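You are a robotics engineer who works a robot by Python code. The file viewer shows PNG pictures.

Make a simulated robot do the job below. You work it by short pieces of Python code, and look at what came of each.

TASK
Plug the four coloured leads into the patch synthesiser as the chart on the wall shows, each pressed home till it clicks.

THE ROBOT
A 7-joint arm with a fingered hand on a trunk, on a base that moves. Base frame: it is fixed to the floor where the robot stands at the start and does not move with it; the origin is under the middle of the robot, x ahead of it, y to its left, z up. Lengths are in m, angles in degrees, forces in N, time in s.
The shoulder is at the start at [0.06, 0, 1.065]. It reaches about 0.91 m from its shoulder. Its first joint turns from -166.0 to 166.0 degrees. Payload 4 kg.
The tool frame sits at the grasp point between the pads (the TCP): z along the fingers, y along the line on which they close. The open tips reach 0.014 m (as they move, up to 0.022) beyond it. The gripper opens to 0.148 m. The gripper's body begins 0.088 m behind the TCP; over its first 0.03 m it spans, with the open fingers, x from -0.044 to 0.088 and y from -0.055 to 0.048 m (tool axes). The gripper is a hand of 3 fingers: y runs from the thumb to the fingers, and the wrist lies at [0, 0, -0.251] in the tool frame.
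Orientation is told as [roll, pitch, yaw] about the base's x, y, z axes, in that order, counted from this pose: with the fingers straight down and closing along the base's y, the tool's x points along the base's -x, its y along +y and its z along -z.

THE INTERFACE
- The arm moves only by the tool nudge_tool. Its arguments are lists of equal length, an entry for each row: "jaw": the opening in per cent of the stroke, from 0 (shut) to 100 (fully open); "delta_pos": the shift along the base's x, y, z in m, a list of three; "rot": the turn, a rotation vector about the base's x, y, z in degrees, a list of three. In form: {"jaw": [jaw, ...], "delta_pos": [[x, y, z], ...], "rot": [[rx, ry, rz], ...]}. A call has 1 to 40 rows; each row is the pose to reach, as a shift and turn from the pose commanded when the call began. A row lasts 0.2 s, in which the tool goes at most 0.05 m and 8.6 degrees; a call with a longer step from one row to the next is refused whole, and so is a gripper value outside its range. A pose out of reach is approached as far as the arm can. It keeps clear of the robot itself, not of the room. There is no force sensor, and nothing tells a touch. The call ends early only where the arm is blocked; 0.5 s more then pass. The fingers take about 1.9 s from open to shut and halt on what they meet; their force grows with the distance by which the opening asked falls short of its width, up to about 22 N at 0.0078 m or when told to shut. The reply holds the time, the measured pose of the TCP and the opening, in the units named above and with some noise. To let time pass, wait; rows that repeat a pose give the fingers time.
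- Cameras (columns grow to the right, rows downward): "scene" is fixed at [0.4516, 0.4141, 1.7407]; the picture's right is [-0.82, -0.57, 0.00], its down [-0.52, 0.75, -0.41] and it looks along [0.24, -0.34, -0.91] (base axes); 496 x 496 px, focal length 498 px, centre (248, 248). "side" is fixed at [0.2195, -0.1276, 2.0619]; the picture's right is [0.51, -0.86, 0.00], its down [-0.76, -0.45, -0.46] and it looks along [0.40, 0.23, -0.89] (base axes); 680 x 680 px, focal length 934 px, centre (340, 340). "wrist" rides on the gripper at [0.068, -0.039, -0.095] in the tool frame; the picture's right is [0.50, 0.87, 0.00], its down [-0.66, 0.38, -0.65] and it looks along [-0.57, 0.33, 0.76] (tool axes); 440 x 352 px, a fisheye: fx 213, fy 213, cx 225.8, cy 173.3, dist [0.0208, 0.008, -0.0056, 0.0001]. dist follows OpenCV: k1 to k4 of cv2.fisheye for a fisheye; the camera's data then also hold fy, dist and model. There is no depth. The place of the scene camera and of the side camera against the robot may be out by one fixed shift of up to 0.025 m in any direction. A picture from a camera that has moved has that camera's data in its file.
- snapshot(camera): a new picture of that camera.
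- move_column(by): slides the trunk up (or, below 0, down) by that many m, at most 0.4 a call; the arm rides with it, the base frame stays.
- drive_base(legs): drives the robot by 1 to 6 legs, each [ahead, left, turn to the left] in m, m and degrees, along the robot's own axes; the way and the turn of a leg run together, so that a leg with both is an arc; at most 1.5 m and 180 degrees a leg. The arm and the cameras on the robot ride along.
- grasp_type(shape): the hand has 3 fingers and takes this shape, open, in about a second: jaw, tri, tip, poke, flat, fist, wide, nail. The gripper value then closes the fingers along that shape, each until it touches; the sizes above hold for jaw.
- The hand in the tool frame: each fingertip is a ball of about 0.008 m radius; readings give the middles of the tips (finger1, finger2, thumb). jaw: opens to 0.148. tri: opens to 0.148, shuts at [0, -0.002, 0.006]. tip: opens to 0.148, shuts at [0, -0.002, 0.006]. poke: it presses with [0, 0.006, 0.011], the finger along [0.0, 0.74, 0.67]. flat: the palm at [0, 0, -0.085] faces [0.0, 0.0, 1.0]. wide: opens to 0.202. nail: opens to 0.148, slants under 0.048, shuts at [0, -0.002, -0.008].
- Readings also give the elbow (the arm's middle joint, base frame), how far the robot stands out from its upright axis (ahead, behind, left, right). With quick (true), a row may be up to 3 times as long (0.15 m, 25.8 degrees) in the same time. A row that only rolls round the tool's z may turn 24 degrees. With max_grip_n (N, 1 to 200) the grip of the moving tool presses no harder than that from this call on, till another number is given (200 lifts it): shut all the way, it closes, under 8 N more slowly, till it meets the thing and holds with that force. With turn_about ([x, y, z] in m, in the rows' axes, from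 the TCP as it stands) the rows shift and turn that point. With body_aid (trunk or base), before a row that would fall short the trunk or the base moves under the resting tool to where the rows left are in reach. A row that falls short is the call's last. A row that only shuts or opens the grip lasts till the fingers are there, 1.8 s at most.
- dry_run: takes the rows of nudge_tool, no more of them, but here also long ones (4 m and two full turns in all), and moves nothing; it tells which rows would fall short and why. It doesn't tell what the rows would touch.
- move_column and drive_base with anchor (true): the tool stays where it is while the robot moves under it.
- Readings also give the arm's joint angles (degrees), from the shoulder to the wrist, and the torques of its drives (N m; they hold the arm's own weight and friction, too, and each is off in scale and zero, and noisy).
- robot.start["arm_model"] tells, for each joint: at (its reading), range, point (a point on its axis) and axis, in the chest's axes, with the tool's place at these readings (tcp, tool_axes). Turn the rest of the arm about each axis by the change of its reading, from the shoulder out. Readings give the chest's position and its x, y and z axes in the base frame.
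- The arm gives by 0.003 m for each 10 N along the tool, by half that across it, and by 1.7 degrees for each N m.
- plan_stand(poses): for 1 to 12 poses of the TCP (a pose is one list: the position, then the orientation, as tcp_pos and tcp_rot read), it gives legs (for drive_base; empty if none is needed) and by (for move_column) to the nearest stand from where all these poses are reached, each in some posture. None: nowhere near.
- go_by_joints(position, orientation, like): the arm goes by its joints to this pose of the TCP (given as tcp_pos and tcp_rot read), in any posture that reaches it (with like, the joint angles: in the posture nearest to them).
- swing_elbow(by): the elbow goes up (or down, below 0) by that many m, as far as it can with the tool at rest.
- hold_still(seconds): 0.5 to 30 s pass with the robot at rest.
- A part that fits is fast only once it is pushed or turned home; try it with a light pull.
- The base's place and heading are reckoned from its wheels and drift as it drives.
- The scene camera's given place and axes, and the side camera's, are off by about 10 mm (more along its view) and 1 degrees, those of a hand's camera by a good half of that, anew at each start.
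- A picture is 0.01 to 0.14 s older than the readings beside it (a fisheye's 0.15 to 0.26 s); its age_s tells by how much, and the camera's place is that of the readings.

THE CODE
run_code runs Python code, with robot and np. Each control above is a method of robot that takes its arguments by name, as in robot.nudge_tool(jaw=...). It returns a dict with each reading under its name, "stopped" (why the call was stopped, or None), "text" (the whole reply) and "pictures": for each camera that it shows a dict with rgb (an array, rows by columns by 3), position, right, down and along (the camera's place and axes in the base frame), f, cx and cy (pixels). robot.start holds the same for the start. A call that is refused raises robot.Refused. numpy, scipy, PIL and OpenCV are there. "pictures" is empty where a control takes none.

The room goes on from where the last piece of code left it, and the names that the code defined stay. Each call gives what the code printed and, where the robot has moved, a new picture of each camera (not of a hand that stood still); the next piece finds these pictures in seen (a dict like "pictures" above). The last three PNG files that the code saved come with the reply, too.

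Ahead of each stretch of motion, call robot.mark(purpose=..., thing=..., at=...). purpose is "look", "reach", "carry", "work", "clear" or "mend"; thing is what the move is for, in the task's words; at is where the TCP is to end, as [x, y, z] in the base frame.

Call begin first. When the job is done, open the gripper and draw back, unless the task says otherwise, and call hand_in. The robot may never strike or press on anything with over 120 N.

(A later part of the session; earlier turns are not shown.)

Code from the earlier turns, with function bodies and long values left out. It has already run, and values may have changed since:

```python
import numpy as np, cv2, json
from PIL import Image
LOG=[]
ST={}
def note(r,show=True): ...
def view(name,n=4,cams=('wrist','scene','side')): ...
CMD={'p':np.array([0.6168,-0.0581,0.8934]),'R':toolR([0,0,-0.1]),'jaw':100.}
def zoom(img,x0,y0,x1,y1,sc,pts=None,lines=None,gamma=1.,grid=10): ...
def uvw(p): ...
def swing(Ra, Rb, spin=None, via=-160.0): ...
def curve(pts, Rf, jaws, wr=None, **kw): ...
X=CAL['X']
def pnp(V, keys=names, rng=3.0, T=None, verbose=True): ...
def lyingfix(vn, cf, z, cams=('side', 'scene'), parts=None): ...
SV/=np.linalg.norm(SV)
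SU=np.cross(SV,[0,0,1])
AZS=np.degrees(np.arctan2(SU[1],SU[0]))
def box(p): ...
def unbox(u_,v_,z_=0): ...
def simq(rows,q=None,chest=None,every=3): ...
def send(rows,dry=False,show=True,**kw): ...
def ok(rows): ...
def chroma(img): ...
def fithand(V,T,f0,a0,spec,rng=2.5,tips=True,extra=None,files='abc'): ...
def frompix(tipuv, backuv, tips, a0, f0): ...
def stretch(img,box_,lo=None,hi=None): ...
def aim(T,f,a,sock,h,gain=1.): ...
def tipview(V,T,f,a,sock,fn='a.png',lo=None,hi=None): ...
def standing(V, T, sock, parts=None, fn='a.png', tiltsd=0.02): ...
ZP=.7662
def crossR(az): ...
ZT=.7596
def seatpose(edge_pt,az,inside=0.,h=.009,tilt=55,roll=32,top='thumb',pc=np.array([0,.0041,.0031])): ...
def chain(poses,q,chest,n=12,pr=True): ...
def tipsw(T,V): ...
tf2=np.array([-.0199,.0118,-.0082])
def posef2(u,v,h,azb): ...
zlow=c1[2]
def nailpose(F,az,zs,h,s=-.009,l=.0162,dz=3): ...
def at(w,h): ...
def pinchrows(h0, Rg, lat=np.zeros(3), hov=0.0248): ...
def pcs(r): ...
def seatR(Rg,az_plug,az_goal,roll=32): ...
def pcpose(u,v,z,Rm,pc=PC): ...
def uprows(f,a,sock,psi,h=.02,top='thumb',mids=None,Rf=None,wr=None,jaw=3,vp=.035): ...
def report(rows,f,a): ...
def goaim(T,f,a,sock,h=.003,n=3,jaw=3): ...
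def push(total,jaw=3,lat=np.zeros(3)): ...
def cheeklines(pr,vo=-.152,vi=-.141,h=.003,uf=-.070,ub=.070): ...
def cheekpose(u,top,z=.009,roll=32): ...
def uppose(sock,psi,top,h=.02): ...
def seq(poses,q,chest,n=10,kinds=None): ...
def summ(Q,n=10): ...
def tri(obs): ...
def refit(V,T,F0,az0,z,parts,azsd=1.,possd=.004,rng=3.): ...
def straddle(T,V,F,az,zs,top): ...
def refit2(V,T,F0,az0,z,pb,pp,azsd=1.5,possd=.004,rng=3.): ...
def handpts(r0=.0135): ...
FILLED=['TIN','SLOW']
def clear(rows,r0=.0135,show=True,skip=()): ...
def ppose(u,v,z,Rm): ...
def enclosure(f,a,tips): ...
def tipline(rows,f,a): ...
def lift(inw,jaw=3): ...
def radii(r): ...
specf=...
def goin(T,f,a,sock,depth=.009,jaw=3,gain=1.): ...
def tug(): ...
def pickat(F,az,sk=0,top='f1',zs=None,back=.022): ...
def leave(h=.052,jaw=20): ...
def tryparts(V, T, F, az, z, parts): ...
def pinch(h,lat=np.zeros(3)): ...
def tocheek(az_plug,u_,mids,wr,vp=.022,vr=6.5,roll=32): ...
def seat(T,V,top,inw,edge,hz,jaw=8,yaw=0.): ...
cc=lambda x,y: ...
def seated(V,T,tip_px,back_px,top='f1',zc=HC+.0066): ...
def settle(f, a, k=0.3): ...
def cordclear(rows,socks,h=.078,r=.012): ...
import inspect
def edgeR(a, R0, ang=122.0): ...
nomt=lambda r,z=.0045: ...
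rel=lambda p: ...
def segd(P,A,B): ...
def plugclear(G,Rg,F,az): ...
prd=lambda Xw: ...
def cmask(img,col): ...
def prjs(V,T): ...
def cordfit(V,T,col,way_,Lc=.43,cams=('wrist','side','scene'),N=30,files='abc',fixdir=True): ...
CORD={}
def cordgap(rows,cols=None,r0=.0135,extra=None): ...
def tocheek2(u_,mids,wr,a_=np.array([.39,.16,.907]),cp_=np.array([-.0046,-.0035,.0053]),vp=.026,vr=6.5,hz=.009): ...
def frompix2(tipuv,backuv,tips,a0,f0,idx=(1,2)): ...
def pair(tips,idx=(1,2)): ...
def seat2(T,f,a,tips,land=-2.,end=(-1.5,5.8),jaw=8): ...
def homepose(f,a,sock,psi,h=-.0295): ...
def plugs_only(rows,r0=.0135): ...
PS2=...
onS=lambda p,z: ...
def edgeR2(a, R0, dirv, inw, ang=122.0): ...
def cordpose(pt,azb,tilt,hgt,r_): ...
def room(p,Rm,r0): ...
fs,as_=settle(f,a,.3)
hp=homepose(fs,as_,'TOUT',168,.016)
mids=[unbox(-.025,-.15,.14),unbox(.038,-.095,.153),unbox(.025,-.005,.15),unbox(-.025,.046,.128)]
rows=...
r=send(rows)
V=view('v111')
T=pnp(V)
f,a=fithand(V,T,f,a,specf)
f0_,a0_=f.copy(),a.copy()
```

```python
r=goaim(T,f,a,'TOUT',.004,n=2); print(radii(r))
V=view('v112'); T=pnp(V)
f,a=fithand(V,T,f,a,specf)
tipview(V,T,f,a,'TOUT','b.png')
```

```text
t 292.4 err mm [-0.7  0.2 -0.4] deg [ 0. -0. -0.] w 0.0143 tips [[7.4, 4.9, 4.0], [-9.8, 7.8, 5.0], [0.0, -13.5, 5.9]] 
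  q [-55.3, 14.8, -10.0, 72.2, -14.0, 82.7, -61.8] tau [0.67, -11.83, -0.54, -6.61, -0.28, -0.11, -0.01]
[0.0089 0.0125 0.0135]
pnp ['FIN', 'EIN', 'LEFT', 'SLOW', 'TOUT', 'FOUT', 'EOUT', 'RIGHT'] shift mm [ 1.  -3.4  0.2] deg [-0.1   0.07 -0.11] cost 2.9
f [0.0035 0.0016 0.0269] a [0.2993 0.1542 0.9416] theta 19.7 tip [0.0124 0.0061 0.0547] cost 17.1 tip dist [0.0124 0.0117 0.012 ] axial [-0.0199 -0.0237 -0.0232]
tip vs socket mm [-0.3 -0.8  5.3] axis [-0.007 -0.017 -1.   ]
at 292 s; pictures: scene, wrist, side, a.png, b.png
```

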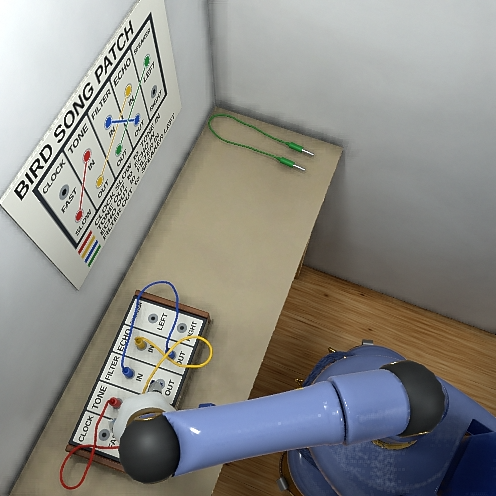

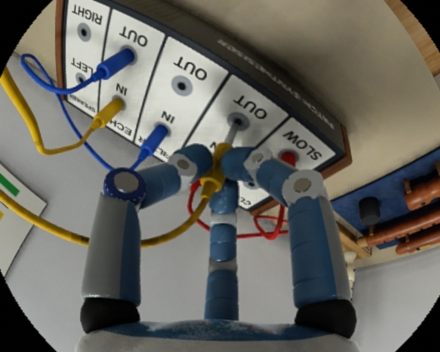

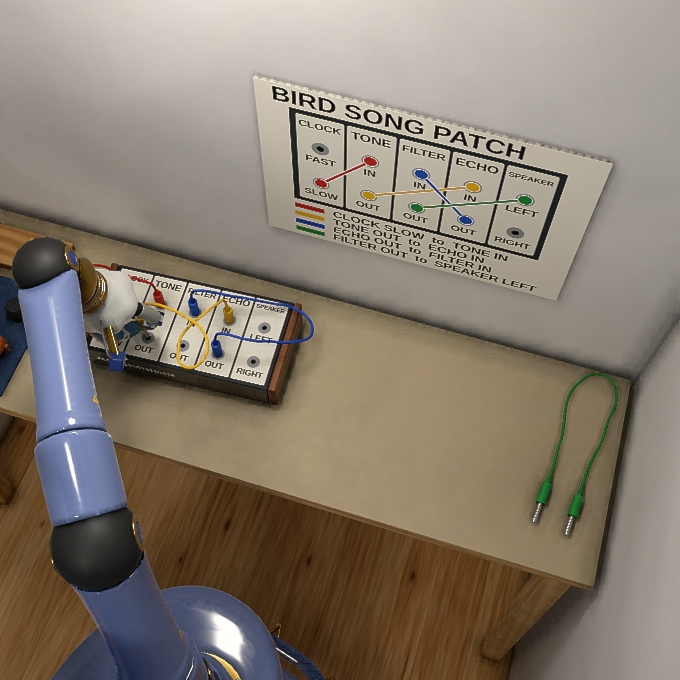

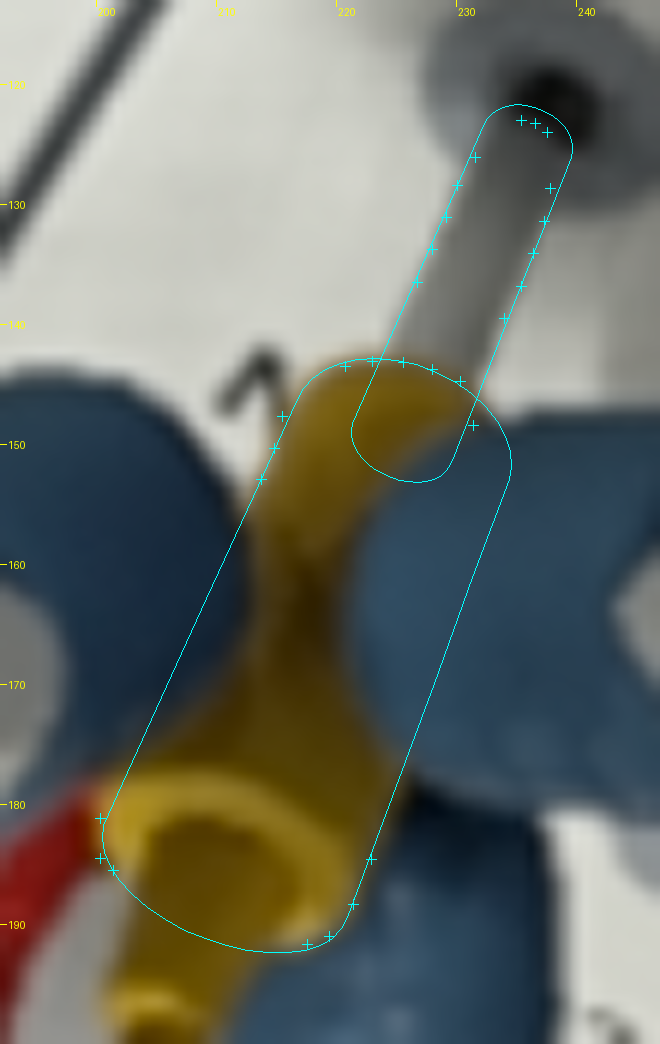

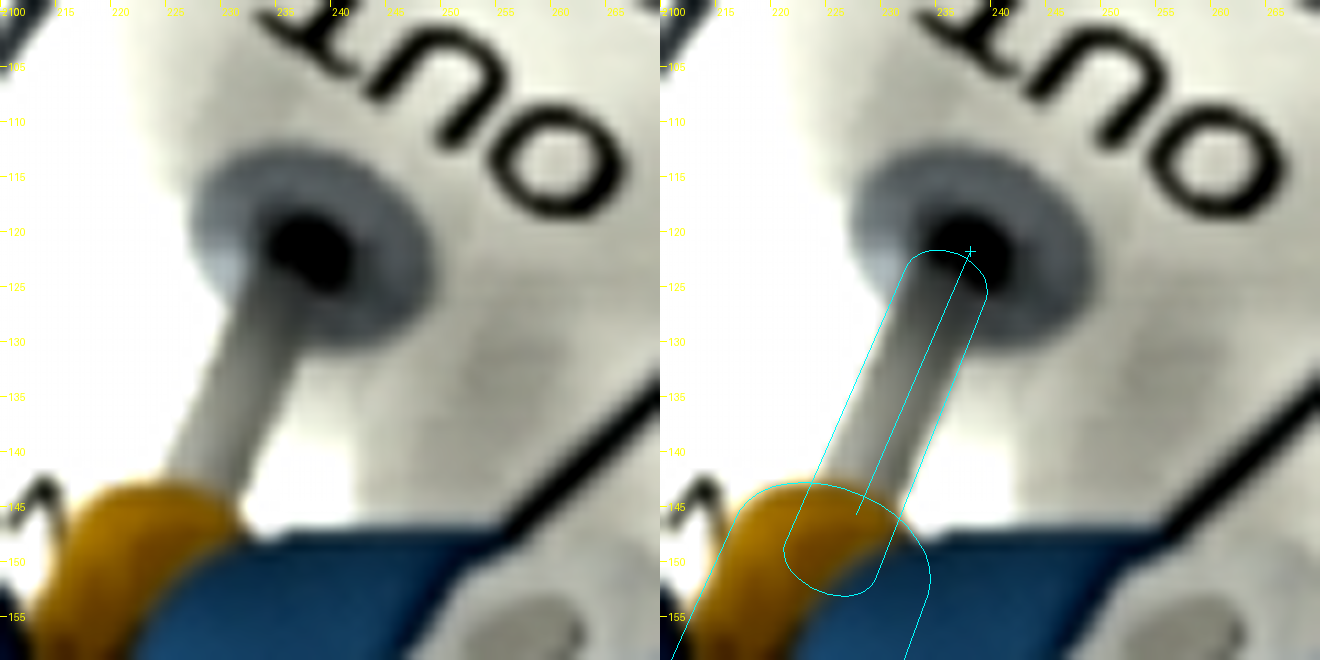

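```python
robot.mark(purpose='work',thing='yellow lead',at=[float(v) for v in CMD['p']-[0,0,.036]])
a=2*a+a0_; a/=np.linalg.norm(a)
r=goin(T,f,a,'TOUT',gain=.8); print(radii(r))
V=view('v113'); T=pnp(V); print(T[0]-CMD['p'])
tipview(V,T,f,a,'TOUT','b.png'); print(plugs_only([(CMD['p']-[0,0,.023],CMD['R'],3)]))
```

```text
t 293.4 err mm [-1.  -0.   0.7] deg [-0.2 -0.2 -0.1] w 0.0143 tips [[7.4, 4.9, 4.0], [-9.8, 7.8, 5.0], [0.0, -13.5, 5.9]] 
  q [-55.6, 13.9, -9.8, 76.1, -14.5, 79.5, -60.5] tau [-0.09, -12.01, -0.23, -6.21, -0.32, -0.12, 0.05]
[0.0089 0.0125 0.0135]
pnp ['FAST', 'EIN', 'LEFT', 'TOUT', 'FOUT', 'EOUT', 'RIGHT'] shift mm [ 0.6 -3.4  1.2] deg [-0.14  0.02 -0.04] cost 3.4
[-0.0006 -0.0037  0.0013]
tip vs socket mm [-0.8  0.1 -8.1] axis [ 0.002 -0.006 -1.   ]
{'TIN': 27, 'SLOW': 17, 'EOUT': 57, 'FIN': 53, 'EIN': 85}
at 294 s; pictures: scene, wrist, side, b.png
```

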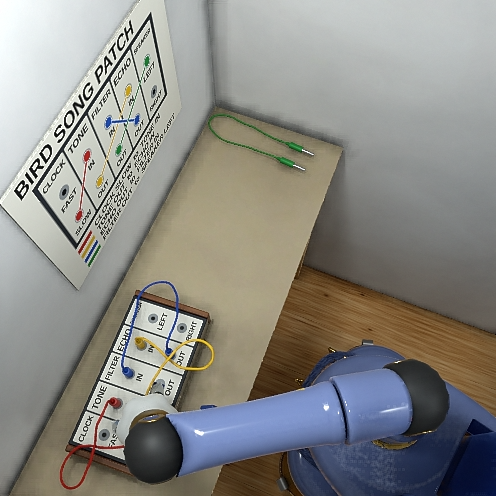

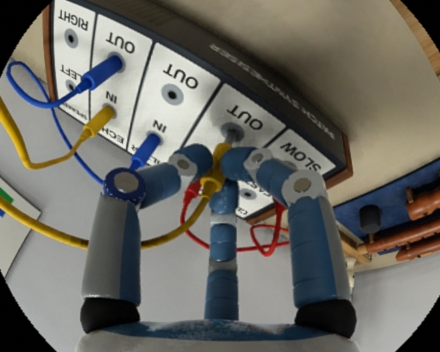

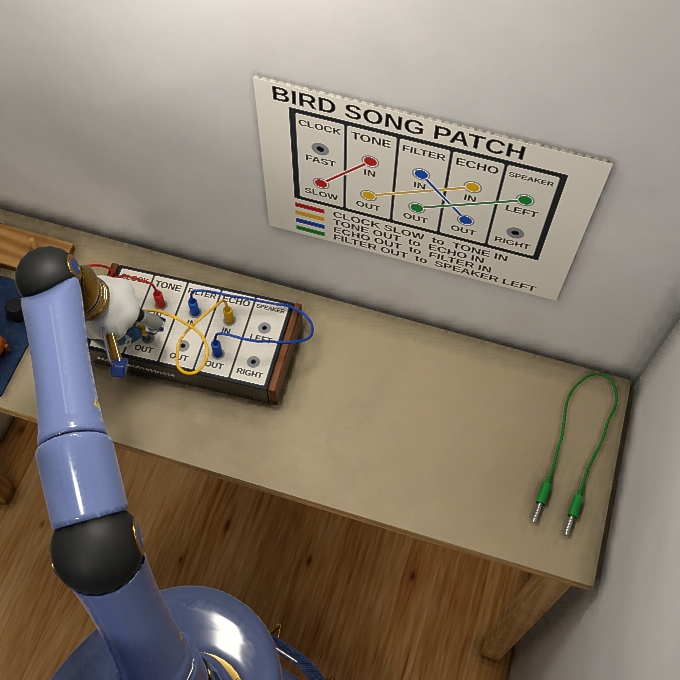

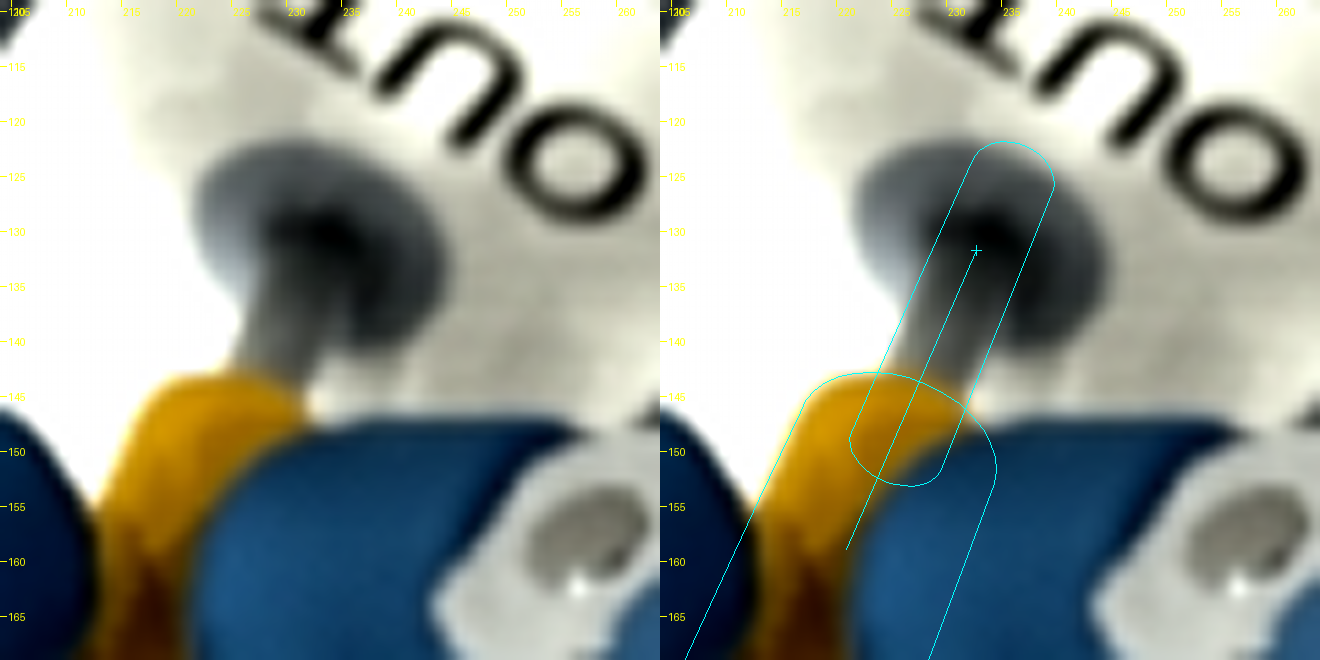

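```python
r=push(.030,lat=.001*SU-.0002*SV); print(radii(r))
V=view('v114'); T=pnp(V); print(T[0]-CMD['p'])
standing(V,T,'TOUT',parts=PS2)
zoom(V['wrist']['f32'],170,100,280,230,8,gamma=.6).save('c.png')
```

```text
t 295.4 err mm [-3.  -0.4  8.8] deg [ 0.1 -0.5  0.1] w 0.0146 tips [[6.8, 4.1, 1.8], [-10.4, 6.4, 3.7], [-0.1, -13.4, 4.7]] 
  q [-55.6, 13.4, -9.5, 80.8, -14.9, 75.2, -59.1] tau [0.5, -4.03, 0.15, 0.12, 0.84, 0.98, 0.06]
[0.0079 0.0122 0.0134]
pnp ['FIN', 'EIN', 'FOUT', 'EOUT', 'RIGHT'] shift mm [-0.4 -1.5  0.7] deg [-0.2   0.15 -0.25] cost 3.4
[-0.0015 -0.0032  0.0082]
TOUT barrel front over panel mm 0.1 side [-0.1 -0. ] axis [ 0.022  0.003 -1.   ] cost 12.8
at 295 s; pictures: scene, wrist, side, a.png, c.png
```

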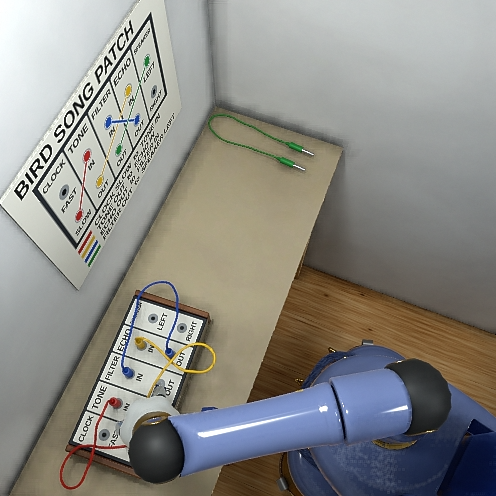

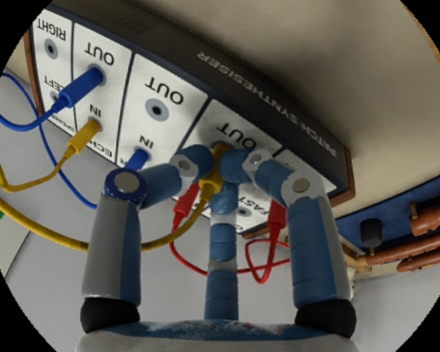

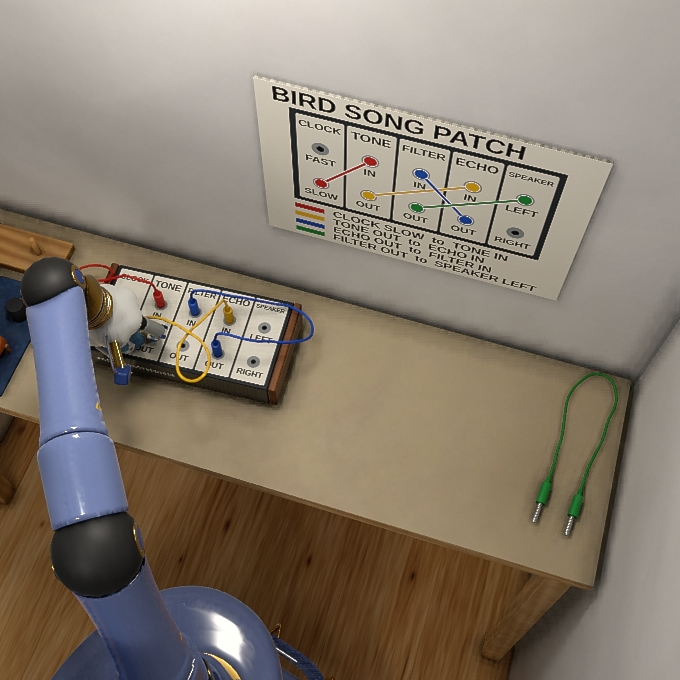

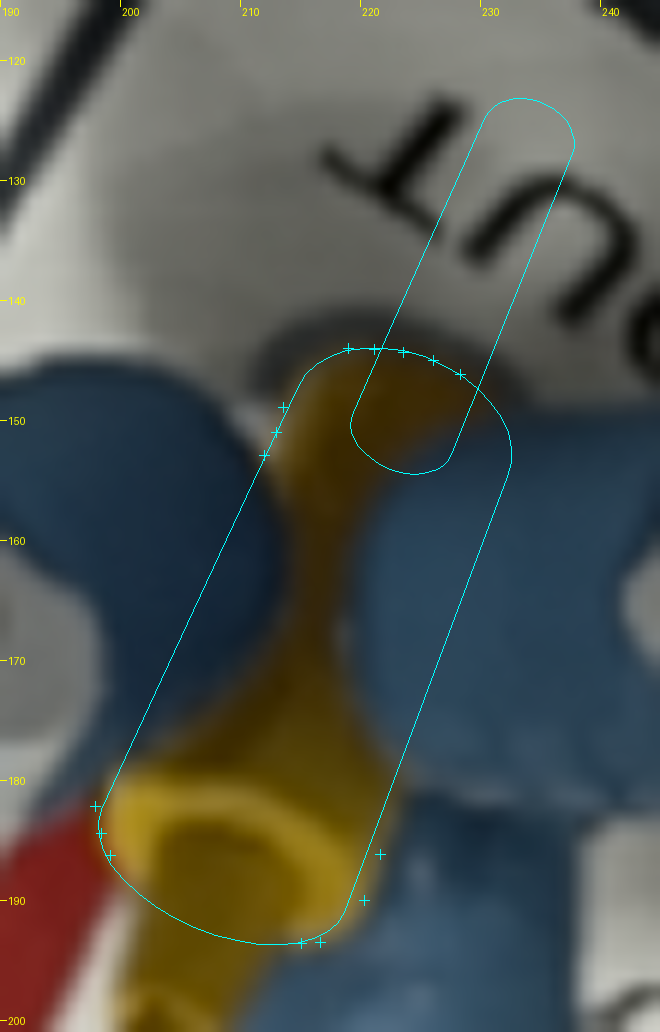

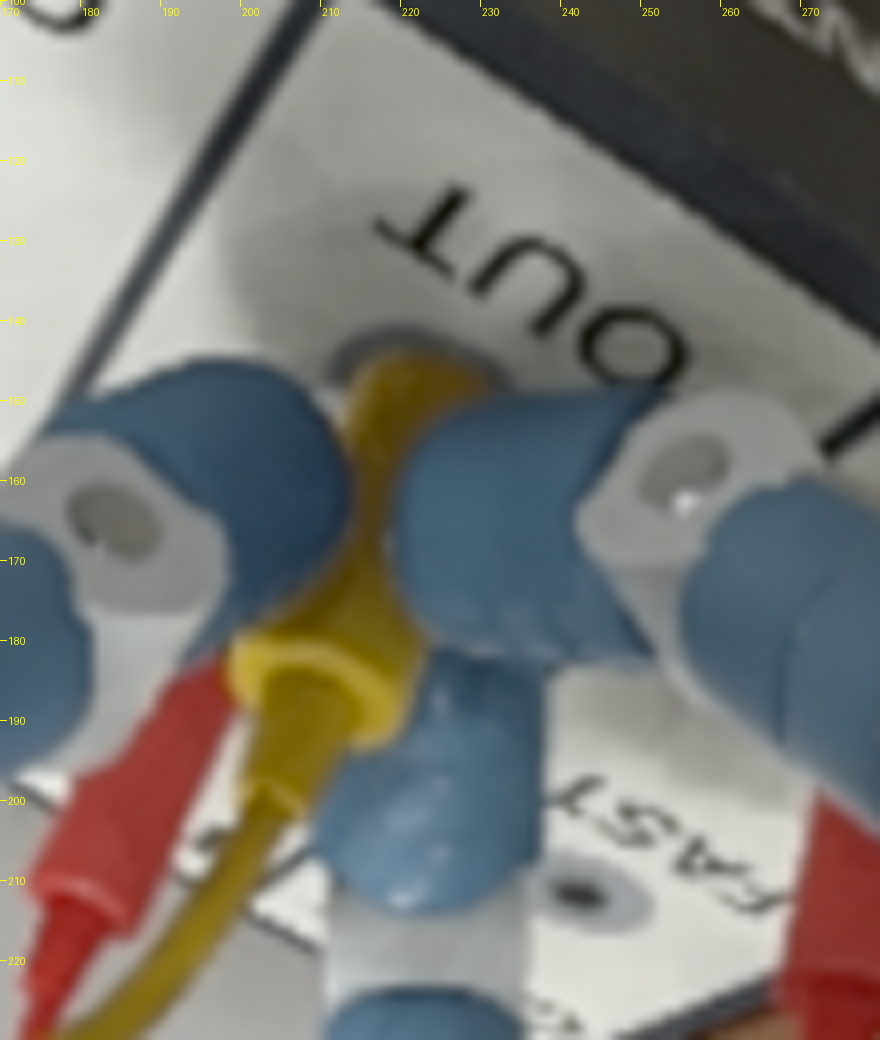

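```python
p0_=CMD['p'].copy(); R_=CMD['R']
r=send([(p0_+[0,0,h],R_,3) for h in(.005,.010,.0128)])
V=view('v115'); T=pnp(V); print(T[0]-CMD['p'])
standing(V,T,'TOUT',parts=PS2)
```

```text
t 296.4 err mm [-1.3 -1.4 -2.7] deg [-0.2  0.1  0.1] w 0.0141 tips [[7.0, 4.2, 3.0], [-9.7, 8.3, 3.5], [-0.1, -13.4, 4.7]] 
  q [-55.3, 13.8, -9.4, 79.6, -14.6, 76.4, -59.6] tau [0.05, -16.72, -0.44, -9.89, -0.97, -0.99, 0.03]
pnp ['EIN', 'FOUT', 'EOUT', 'RIGHT'] shift mm [ 0.6 -2.4  0.2] deg [-0.09  0.08 -0.15] cost 1.9
[-0.0009 -0.0031 -0.0028]
TOUT barrel front over panel mm 0.6 side [-0.3  0. ] axis [ 0.003 -0.023 -1.   ] cost 6.1
at 296 s; pictures: scene, wrist, side, a.png
```

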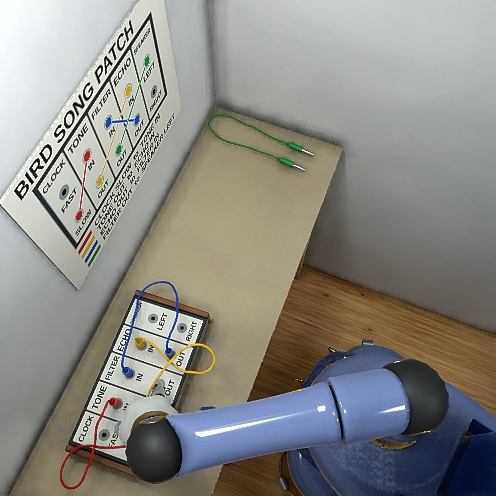

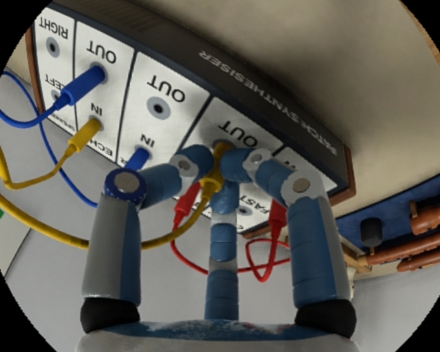

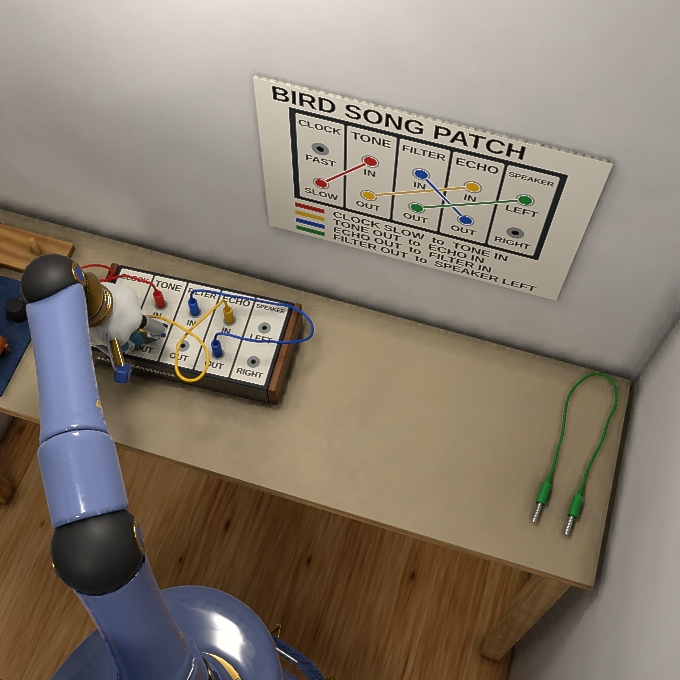

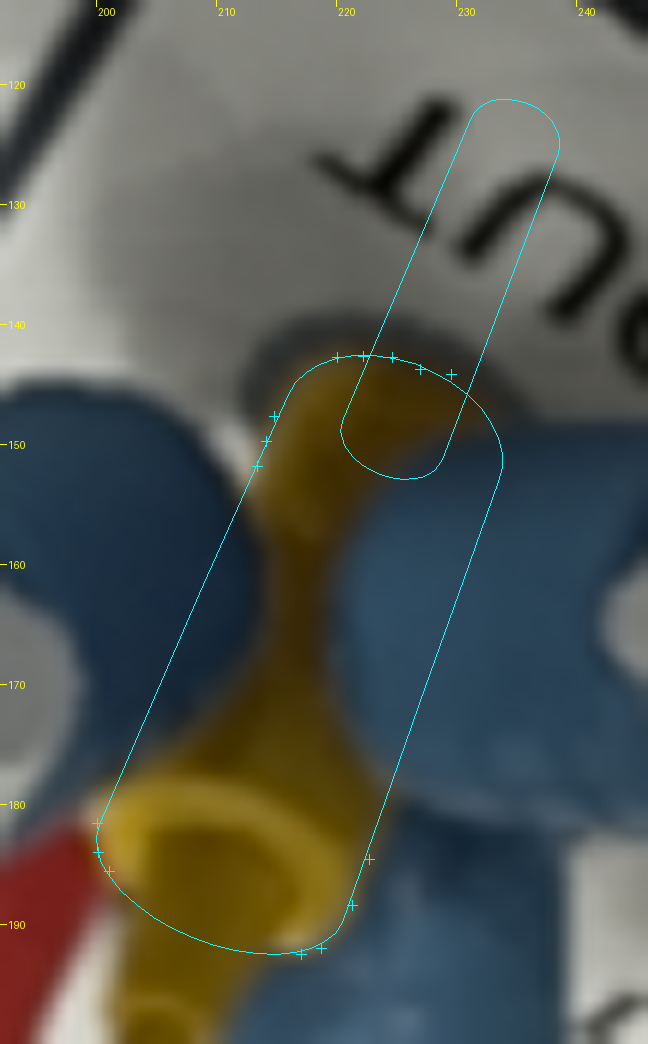

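```python
FILLED.append('TOUT')
p0_=CMD['p'].copy(); R_=CMD['R']
rows=[(p0_-[0,0,.0025],R_,20)]+[(p0_+[0,0,z]-du*SU,R_,20) for z,du in((.006,0),(.025,0),(.052,.002),(.072,.008),(.080,.014))]
print(ok(rows))
robot.mark(purpose='clear',thing='yellow lead',at=[float(v) for v in rows[-1][0]])
r=send(rows,max_grip_n=8)
V=view('v116'); T=pnp(V); print(T[0]-CMD['p'])
Image.fromarray(V['wrist']['f32'].clip(0,255).astype(np.uint8)).resize((1100,880),Image.BICUBIC).save('a.png')
A=zoom(V['side']['f32'],120,270,320,410,4); B=zoom(V['scene']['f32'],100,280,240,420,4)
im=Image.new('RGB',(A.width+B.width,600)); im.paste(A,(0,0)); im.paste(B,(A.width,0)); im.save('c.png')
```

```text
every row is in reach
True
t 298.1 err mm [-2.4 -1.1  0.4] deg [-0.1 -0.2  0.1] w 0.0304 tips [[19.2, 10.8, 6.1], [-19.0, 11.9, 5.7], [0.3, -21.8, 4.8]] 
  q [-55.0, 14.2, -8.4, 64.2, -14.6, 90.9, -62.7] tau [0.29, -12.23, -0.42, -5.82, -0.38, -0.29, 0.0]
pnp ['FIN', 'EIN', 'LEFT', 'SLOW', 'TOUT', 'FOUT', 'EOUT', 'RIGHT'] shift mm [ 0.3 -2.3 -0. ] deg [-0.04  0.03 -0.08] cost 1.7
[-0.0016 -0.0039  0.0008]
at 299 s; pictures: scene, wrist, side, a.png, c.png
```

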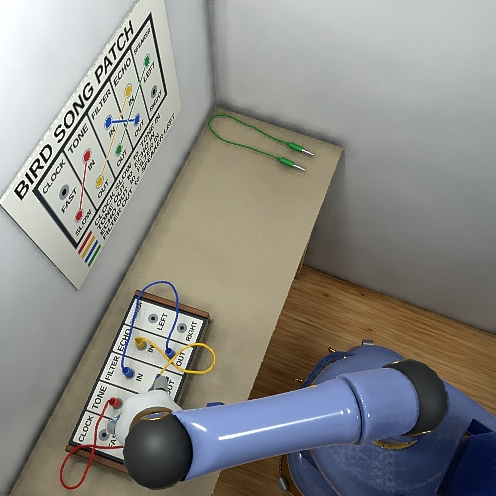

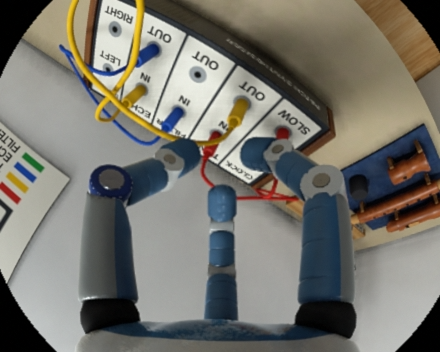

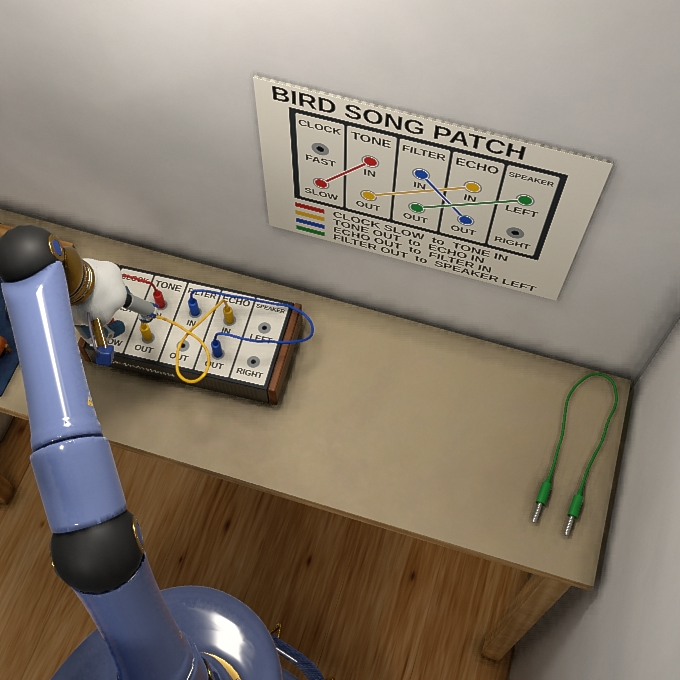

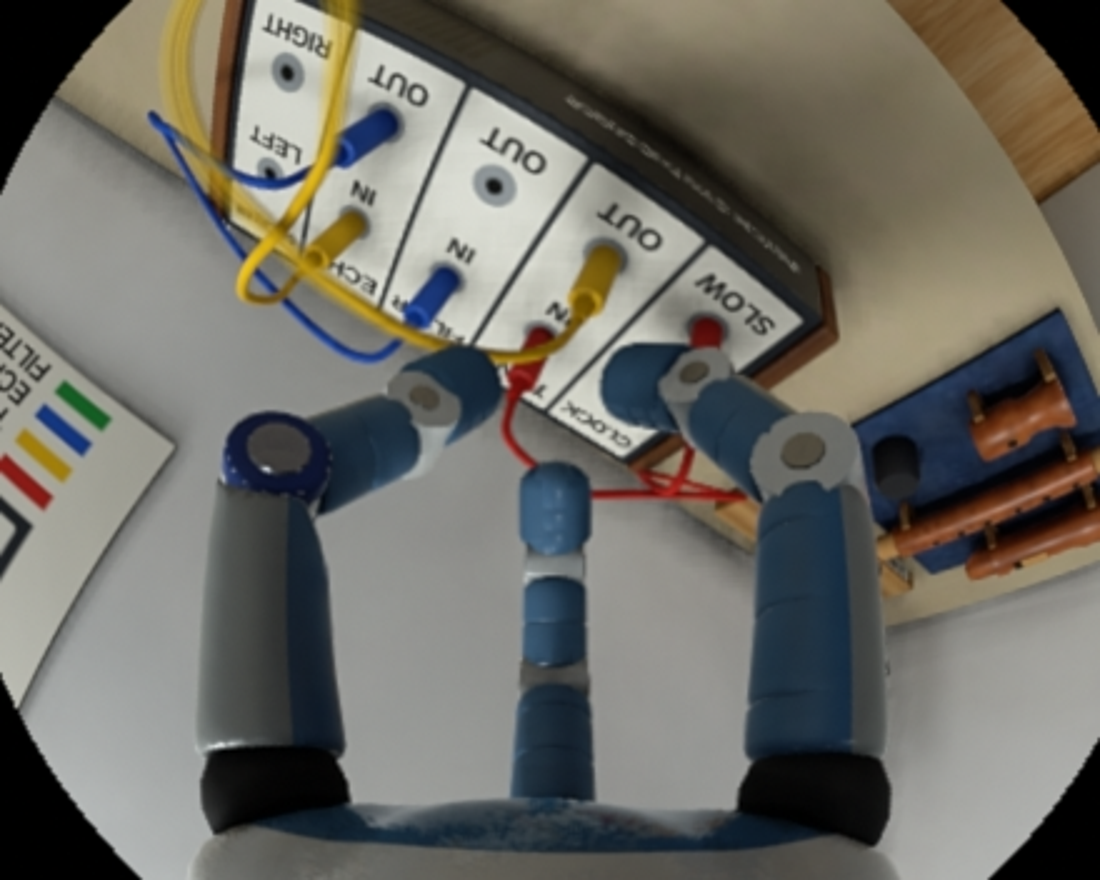

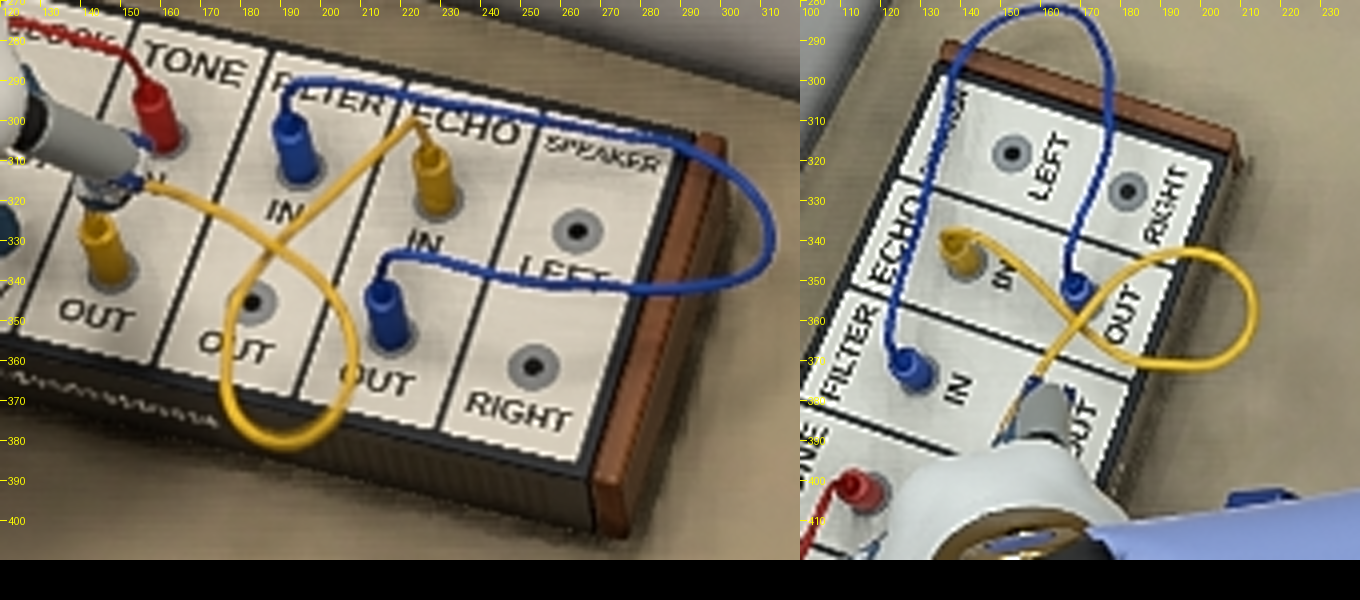

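```python
V=view('v117'); T=pnp(V)
wp=[X['EIN']+[0,0,.04]]+[onS(p,z) for p,z in [((223,300),.07),((205,315),.09),((188,332),.10),((177,355),.11),((180,376),.12),((192,381),.12),((205,370),.12),((205,348),.115),((188,331),.105),((165,318),.09),((146,314),.065)]]+[X['TOUT']+[0,0,.04]]
print(np.linalg.norm(np.diff(wp,axis=0),axis=1).sum())
CORD['yellow']=cordfit(V,T,'yellow',wp,Lc=.41,files='abc')
ia=[Image.open(x+'.png') for x in 'abc']
im=Image.new('RGB',(2100,720))
for k,i in enumerate(ia): im.paste(i,(k*700,0))
im.resize((1500,514)).save('i.png')
G1=lyingfix('v117',('side',np.array([540.5,502.]),np.array([545.5,481.])),ZP); G2=lyingfix('v117',('side',np.array([572.5,515.]),np.array([577,494.])),ZP)
for g in(G1,G2): print(box(g[0]),g[1]-AZS,uvw(g[0]))
ims=G1[2]+G2[2]; im=Image.new('RGB',(sum(i.width for i in ims),max(i.height for i in ims))); x=0
for i in ims: im.paste(i,(x,0)); x+=i.width
im.resize((1500,int(1500*im.height/im.width))).save('j.png')
zoom(V['side']['f32'],490,350,650,600,5).save('k.png')
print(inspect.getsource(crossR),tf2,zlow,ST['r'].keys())
```

```text
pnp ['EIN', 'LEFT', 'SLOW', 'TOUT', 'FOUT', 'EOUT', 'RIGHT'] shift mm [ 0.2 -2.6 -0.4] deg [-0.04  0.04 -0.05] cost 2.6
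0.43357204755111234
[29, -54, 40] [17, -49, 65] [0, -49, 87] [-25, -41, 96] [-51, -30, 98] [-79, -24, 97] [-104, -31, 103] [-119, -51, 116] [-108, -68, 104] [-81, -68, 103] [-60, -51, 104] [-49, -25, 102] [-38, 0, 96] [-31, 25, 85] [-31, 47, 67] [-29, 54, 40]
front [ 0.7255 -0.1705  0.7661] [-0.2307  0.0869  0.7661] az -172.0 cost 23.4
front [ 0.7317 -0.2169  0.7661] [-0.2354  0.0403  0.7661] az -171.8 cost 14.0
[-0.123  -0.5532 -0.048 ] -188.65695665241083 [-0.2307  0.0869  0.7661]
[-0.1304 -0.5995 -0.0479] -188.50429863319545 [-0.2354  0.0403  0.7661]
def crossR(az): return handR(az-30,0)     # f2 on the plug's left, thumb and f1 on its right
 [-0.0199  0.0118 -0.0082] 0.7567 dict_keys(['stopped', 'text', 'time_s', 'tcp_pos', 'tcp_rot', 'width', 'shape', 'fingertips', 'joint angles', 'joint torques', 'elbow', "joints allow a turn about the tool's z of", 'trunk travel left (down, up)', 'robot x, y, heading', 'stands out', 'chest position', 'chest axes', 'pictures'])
at 299 s; pictures: i.png, j.png, k.png
```

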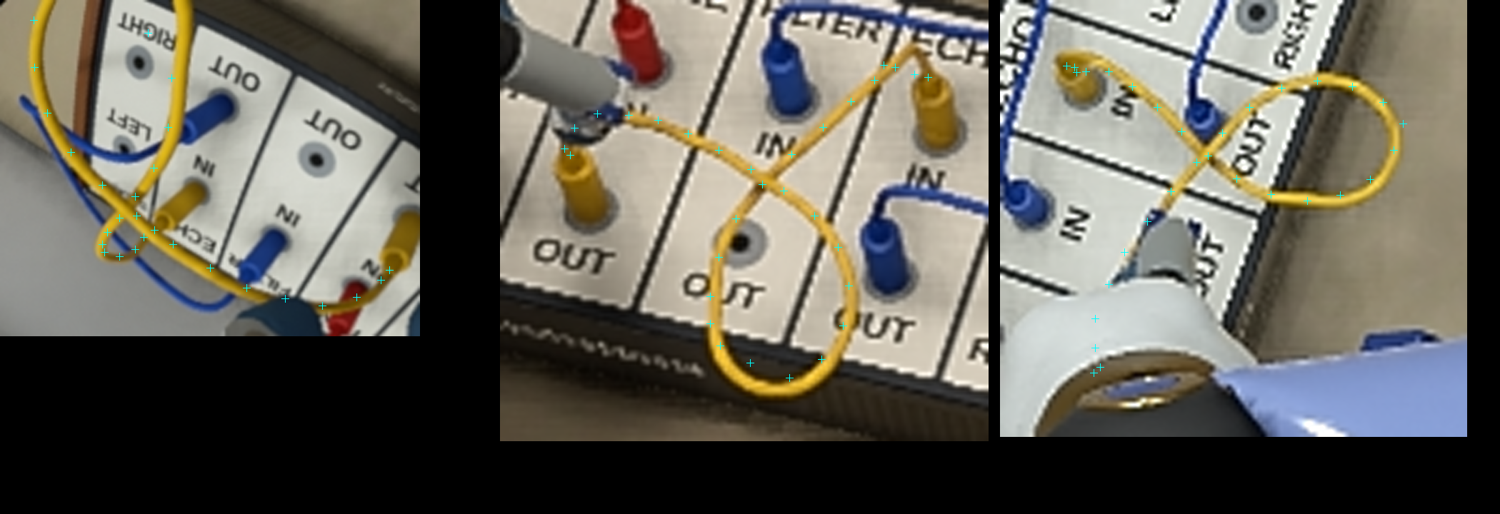

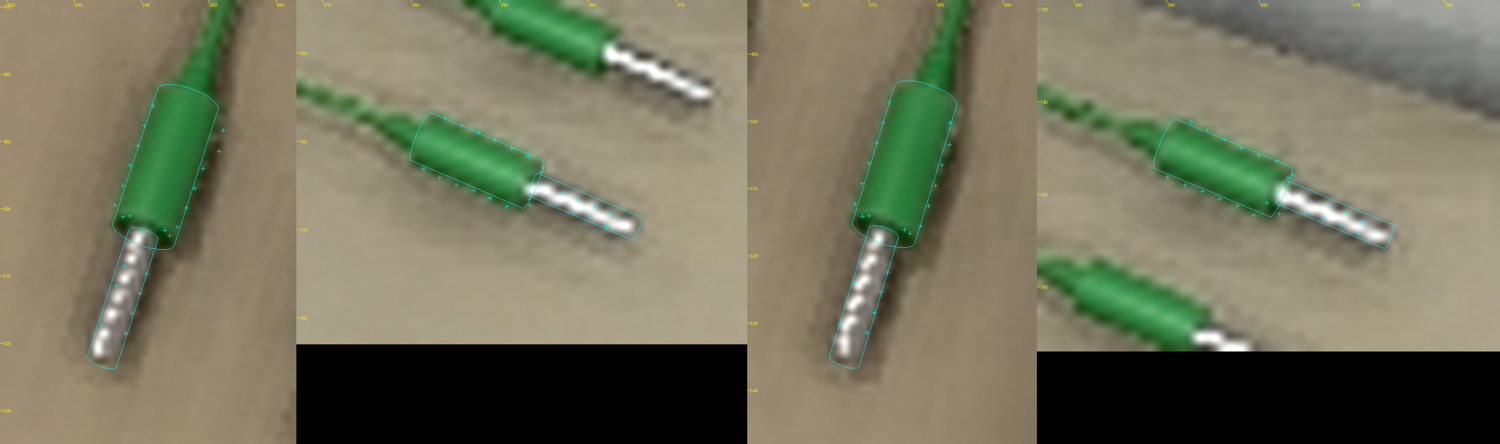

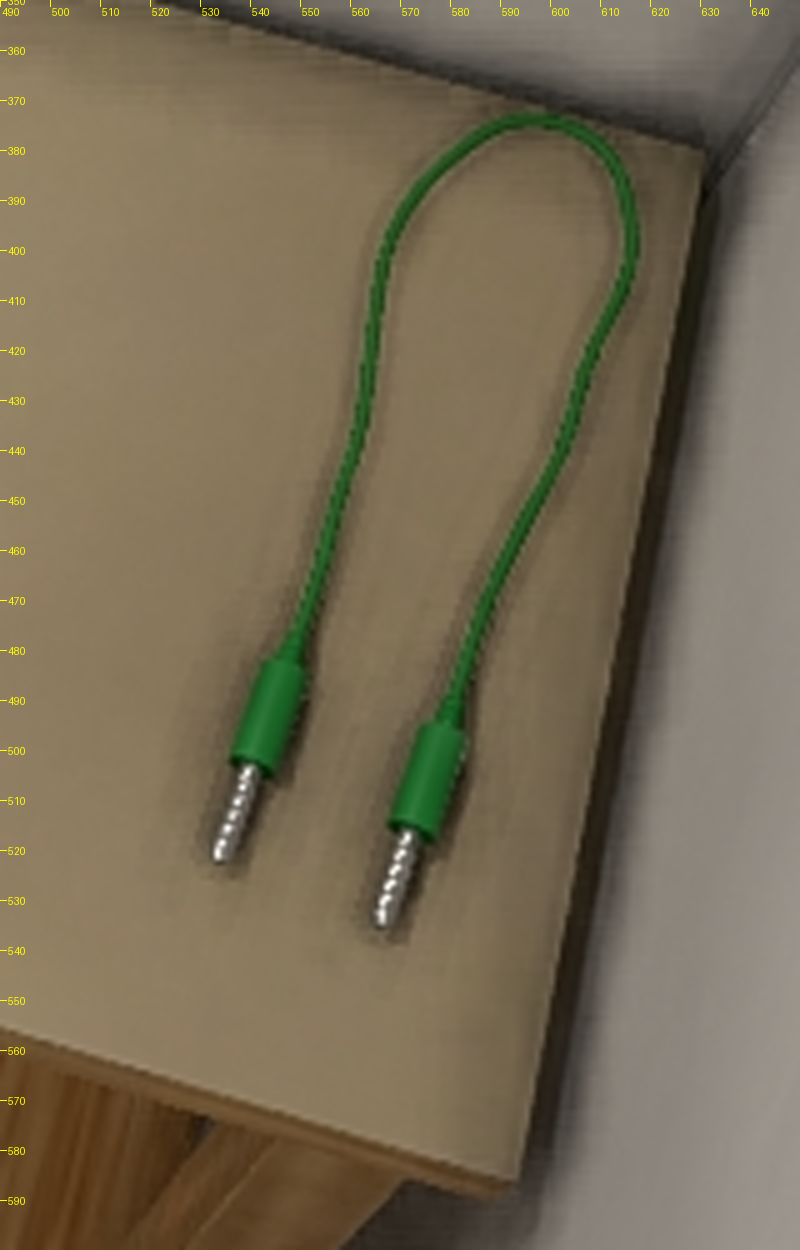

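```python
for e in LOG:
    if 118<e.get('time_s',0)<130: print(e['time_s'],e['tcp_pos'],e.get('cmd',{}).get('p'),e['joint torques'],e['width'],np.round(e['fingertips'],4).tolist())
OFF=np.array([.0007,-.004,0])
Fg,azg=G1[0],G1[1]
ph,Rn=nailpose(Fg,azg,ZT,.028); pl_,_=nailpose(Fg,azg,ZT,.0045); print(ph,pl_,room(pl_+OFF,Rn,.03))
clear([(pl_,Rn,20)],.03)
pA=unbox(-.125,-.38,.075)-OFF
Rsw=swing(CMD['R'],Rn,spin=-130,via=170)
rowsA=curve([unbox(-.075,.065,.15)-OFF,unbox(-.13,-.05,.168)-OFF,unbox(-.135,-.22,.135)-OFF,pA],lambda w:Rsw(w*.85),[20]*4,wr=[.08,.35,.7,1],vp=.04)
print(len(rowsA)); clear(rowsA,.0229); cordgap(rowsA,r0=.0229); q,_=simq(rowsA); print(ok(rowsA))
ch=np.array(ST['r']['chest position'])
poses=[(rowsA[-1][0],rowsA[-1][1]),(ph,Rn),(pl_,Rn)]+[nailpose(unbox(u_,v_,0),AZS+azb,ZT,.03) for u_,v_,azb in((-.08,-.48,220),(-.03,-.41,270),(0,-.36,320),(0.02,-.32,370))]
Q,w=seq(poses,q,ch); print(w,summ(Q)); print(Q[::10].round(0))
```

```text
118.8 [0.8158, 0.0602, 0.7595] [0.8159 0.0605 0.7602] [0.22, -17.32, 0.36, -5.55, -0.07, -0.16, 0.06] 0.0338 [[0.0202, 0.0121, -0.0076], [-0.0234, 0.014, -0.0081], [0.0004, -0.0235, -0.0084]]
120.9 [0.7116, 0.1549, 0.7776] [0.7113 0.1544 0.7782] [0.24, -12.36, 0.5, -6.34, 0.03, 0.01, 0.0] 0.0292 [[0.0193, 0.0112, -0.0076], [-0.0203, 0.0109, -0.0082], [-0.0007, -0.0228, -0.0078]]
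122.5 [0.7105, 0.1566, 0.7594] [0.7113 0.1558 0.7567] [0.34, -9.16, 0.1, -3.54, -0.07, 0.11, 0.01] 0.0193 [[0.0148, 0.0088, -0.0094], [-0.0146, 0.0092, -0.0089], [-0.0009, -0.0158, -0.0084]]
124.0 [0.7111, 0.1545, 0.7856] [0.7113 0.1558 0.7867] [0.08, -12.54, 0.38, -6.41, -0.06, 0.04, 0.06] 0.0171 [[0.0127, 0.0067, -0.0097], [-0.0148, 0.0076, -0.009], [-0.0003, -0.0146, -0.009]]
126.7 [0.6775, 0.2935, 0.8144] [0.6792 0.2931 0.8157] [-0.2, -12.94, 0.24, -6.04, -0.08, 0.07, 0.03] 0.0162 [[0.0118, 0.0063, -0.0094], [-0.0148, 0.0076, -0.009], [-0.0003, -0.0146, -0.009]]
128.4 [0.6774, 0.2931, 0.8144] [0.6792 0.2931 0.8147] [-0.46, -11.41, 0.58, -5.28, 0.21, 0.04, 0.06] 0.0372 [[0.0214, 0.0117, -0.007], [-0.0241, 0.0136, -0.0087], [0.0003, -0.0274, -0.0084]]
129.4 [0.6784, 0.2935, 0.8593] [0.6792 0.2931 0.8597] [-0.13, -11.76, 0.47, -6.42, -0.05, 0.06, 0.06] 0.0311 [[0.0214, 0.0117, -0.007], [-0.0213, 0.0121, -0.0084], [-0.0004, -0.0242, -0.0078]]
[ 0.7313 -0.1586  0.7794] [ 0.7313 -0.1586  0.7559] wall f12 169 synth cam 291
1:table/f10 -15
code213:8: UserWarning: Gimbal lock detected. Setting third angle to zero since it is not possible to uniquely determine all angles.
  Rsw=swing(CMD['R'],Rn,spin=-130,via=170)
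19
1:TOUT/f10 70 | 2:TOUT/f20 96 | 3:TOUT/f20 110 | 4:TOUT/f20 118 | 5:TOUT/f20 130 | 6:EOUT/f20 138 | 7:EOUT/f20 139 | 8:EOUT/f20 142 | 9:EOUT/f20 148 | 10:EOUT/f10 154 | 11:synth/f20 150 | 12:synth/f10 147 | 13:synth/f10 145 | 14:synth/f10 149 | 15:synth/f11 155 | 16:table/th0 146 | 17:table/th0 133 | 18:table/th0 123 | 19:table/th0 118
1:y/th0 32 | 2:y/th0 58 | 3:y/th1 72 | 4:y/th1 63 | 5:y/th0 50 | 6:y/th0 39 | 7:y/th0 44 | 8:y/f10 42 | 9:y/f10 47 | 10:y/f10 57 | 11:y/f11 68 | 12:y/f11 86 | 13:y/f11 109 | 14:y/f11 135 | 15:b/f11 155 | 16:b/f11 168 | 17:b/f11 186 | 18:b/f11 200 | 19:b/f11 208
1 [-55.  14.  -9.  62. -14.  93. -61.] 0.0
4 [-56.   9. -10.  61. -10.  98. -46.] 0.0
7 [-50.  -3. -16.  73.  -6.  97. -38.] 0.0
10 [-43.  -6. -24.  77.  -1.  98. -33.] 0.0
13 [-34.  -1. -34.  76.   4.  99. -32.] 0.0
16 [-22.   9. -43.  72.  11.  99. -31.] 0.0
19 [-12.  19. -46.  67.  17.  99. -30.] 0.0
every row is in reach
True
0.001009196194307174 margin 0 maxstep 15 min|j6| 87
[[ -12.   19.  -46.   67.   17.   99.  -30.]
 [  12.   43.  -45.   50.   29.   95.  -26.]
 [  10.   43.  -45.   55.   29.   91.  -27.]
 [   3.   35.  -37.   61.   20.   90.  -65.]
 [  -1.   32.  -27.   63.   14.   88. -103.]
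 [  -1.   32.  -17.   62.    9.   88. -144.]
 [  25.   37.   39.   59.  -23.   91. -172.]]
at 299 s; pictures: scene, wrist, side
```

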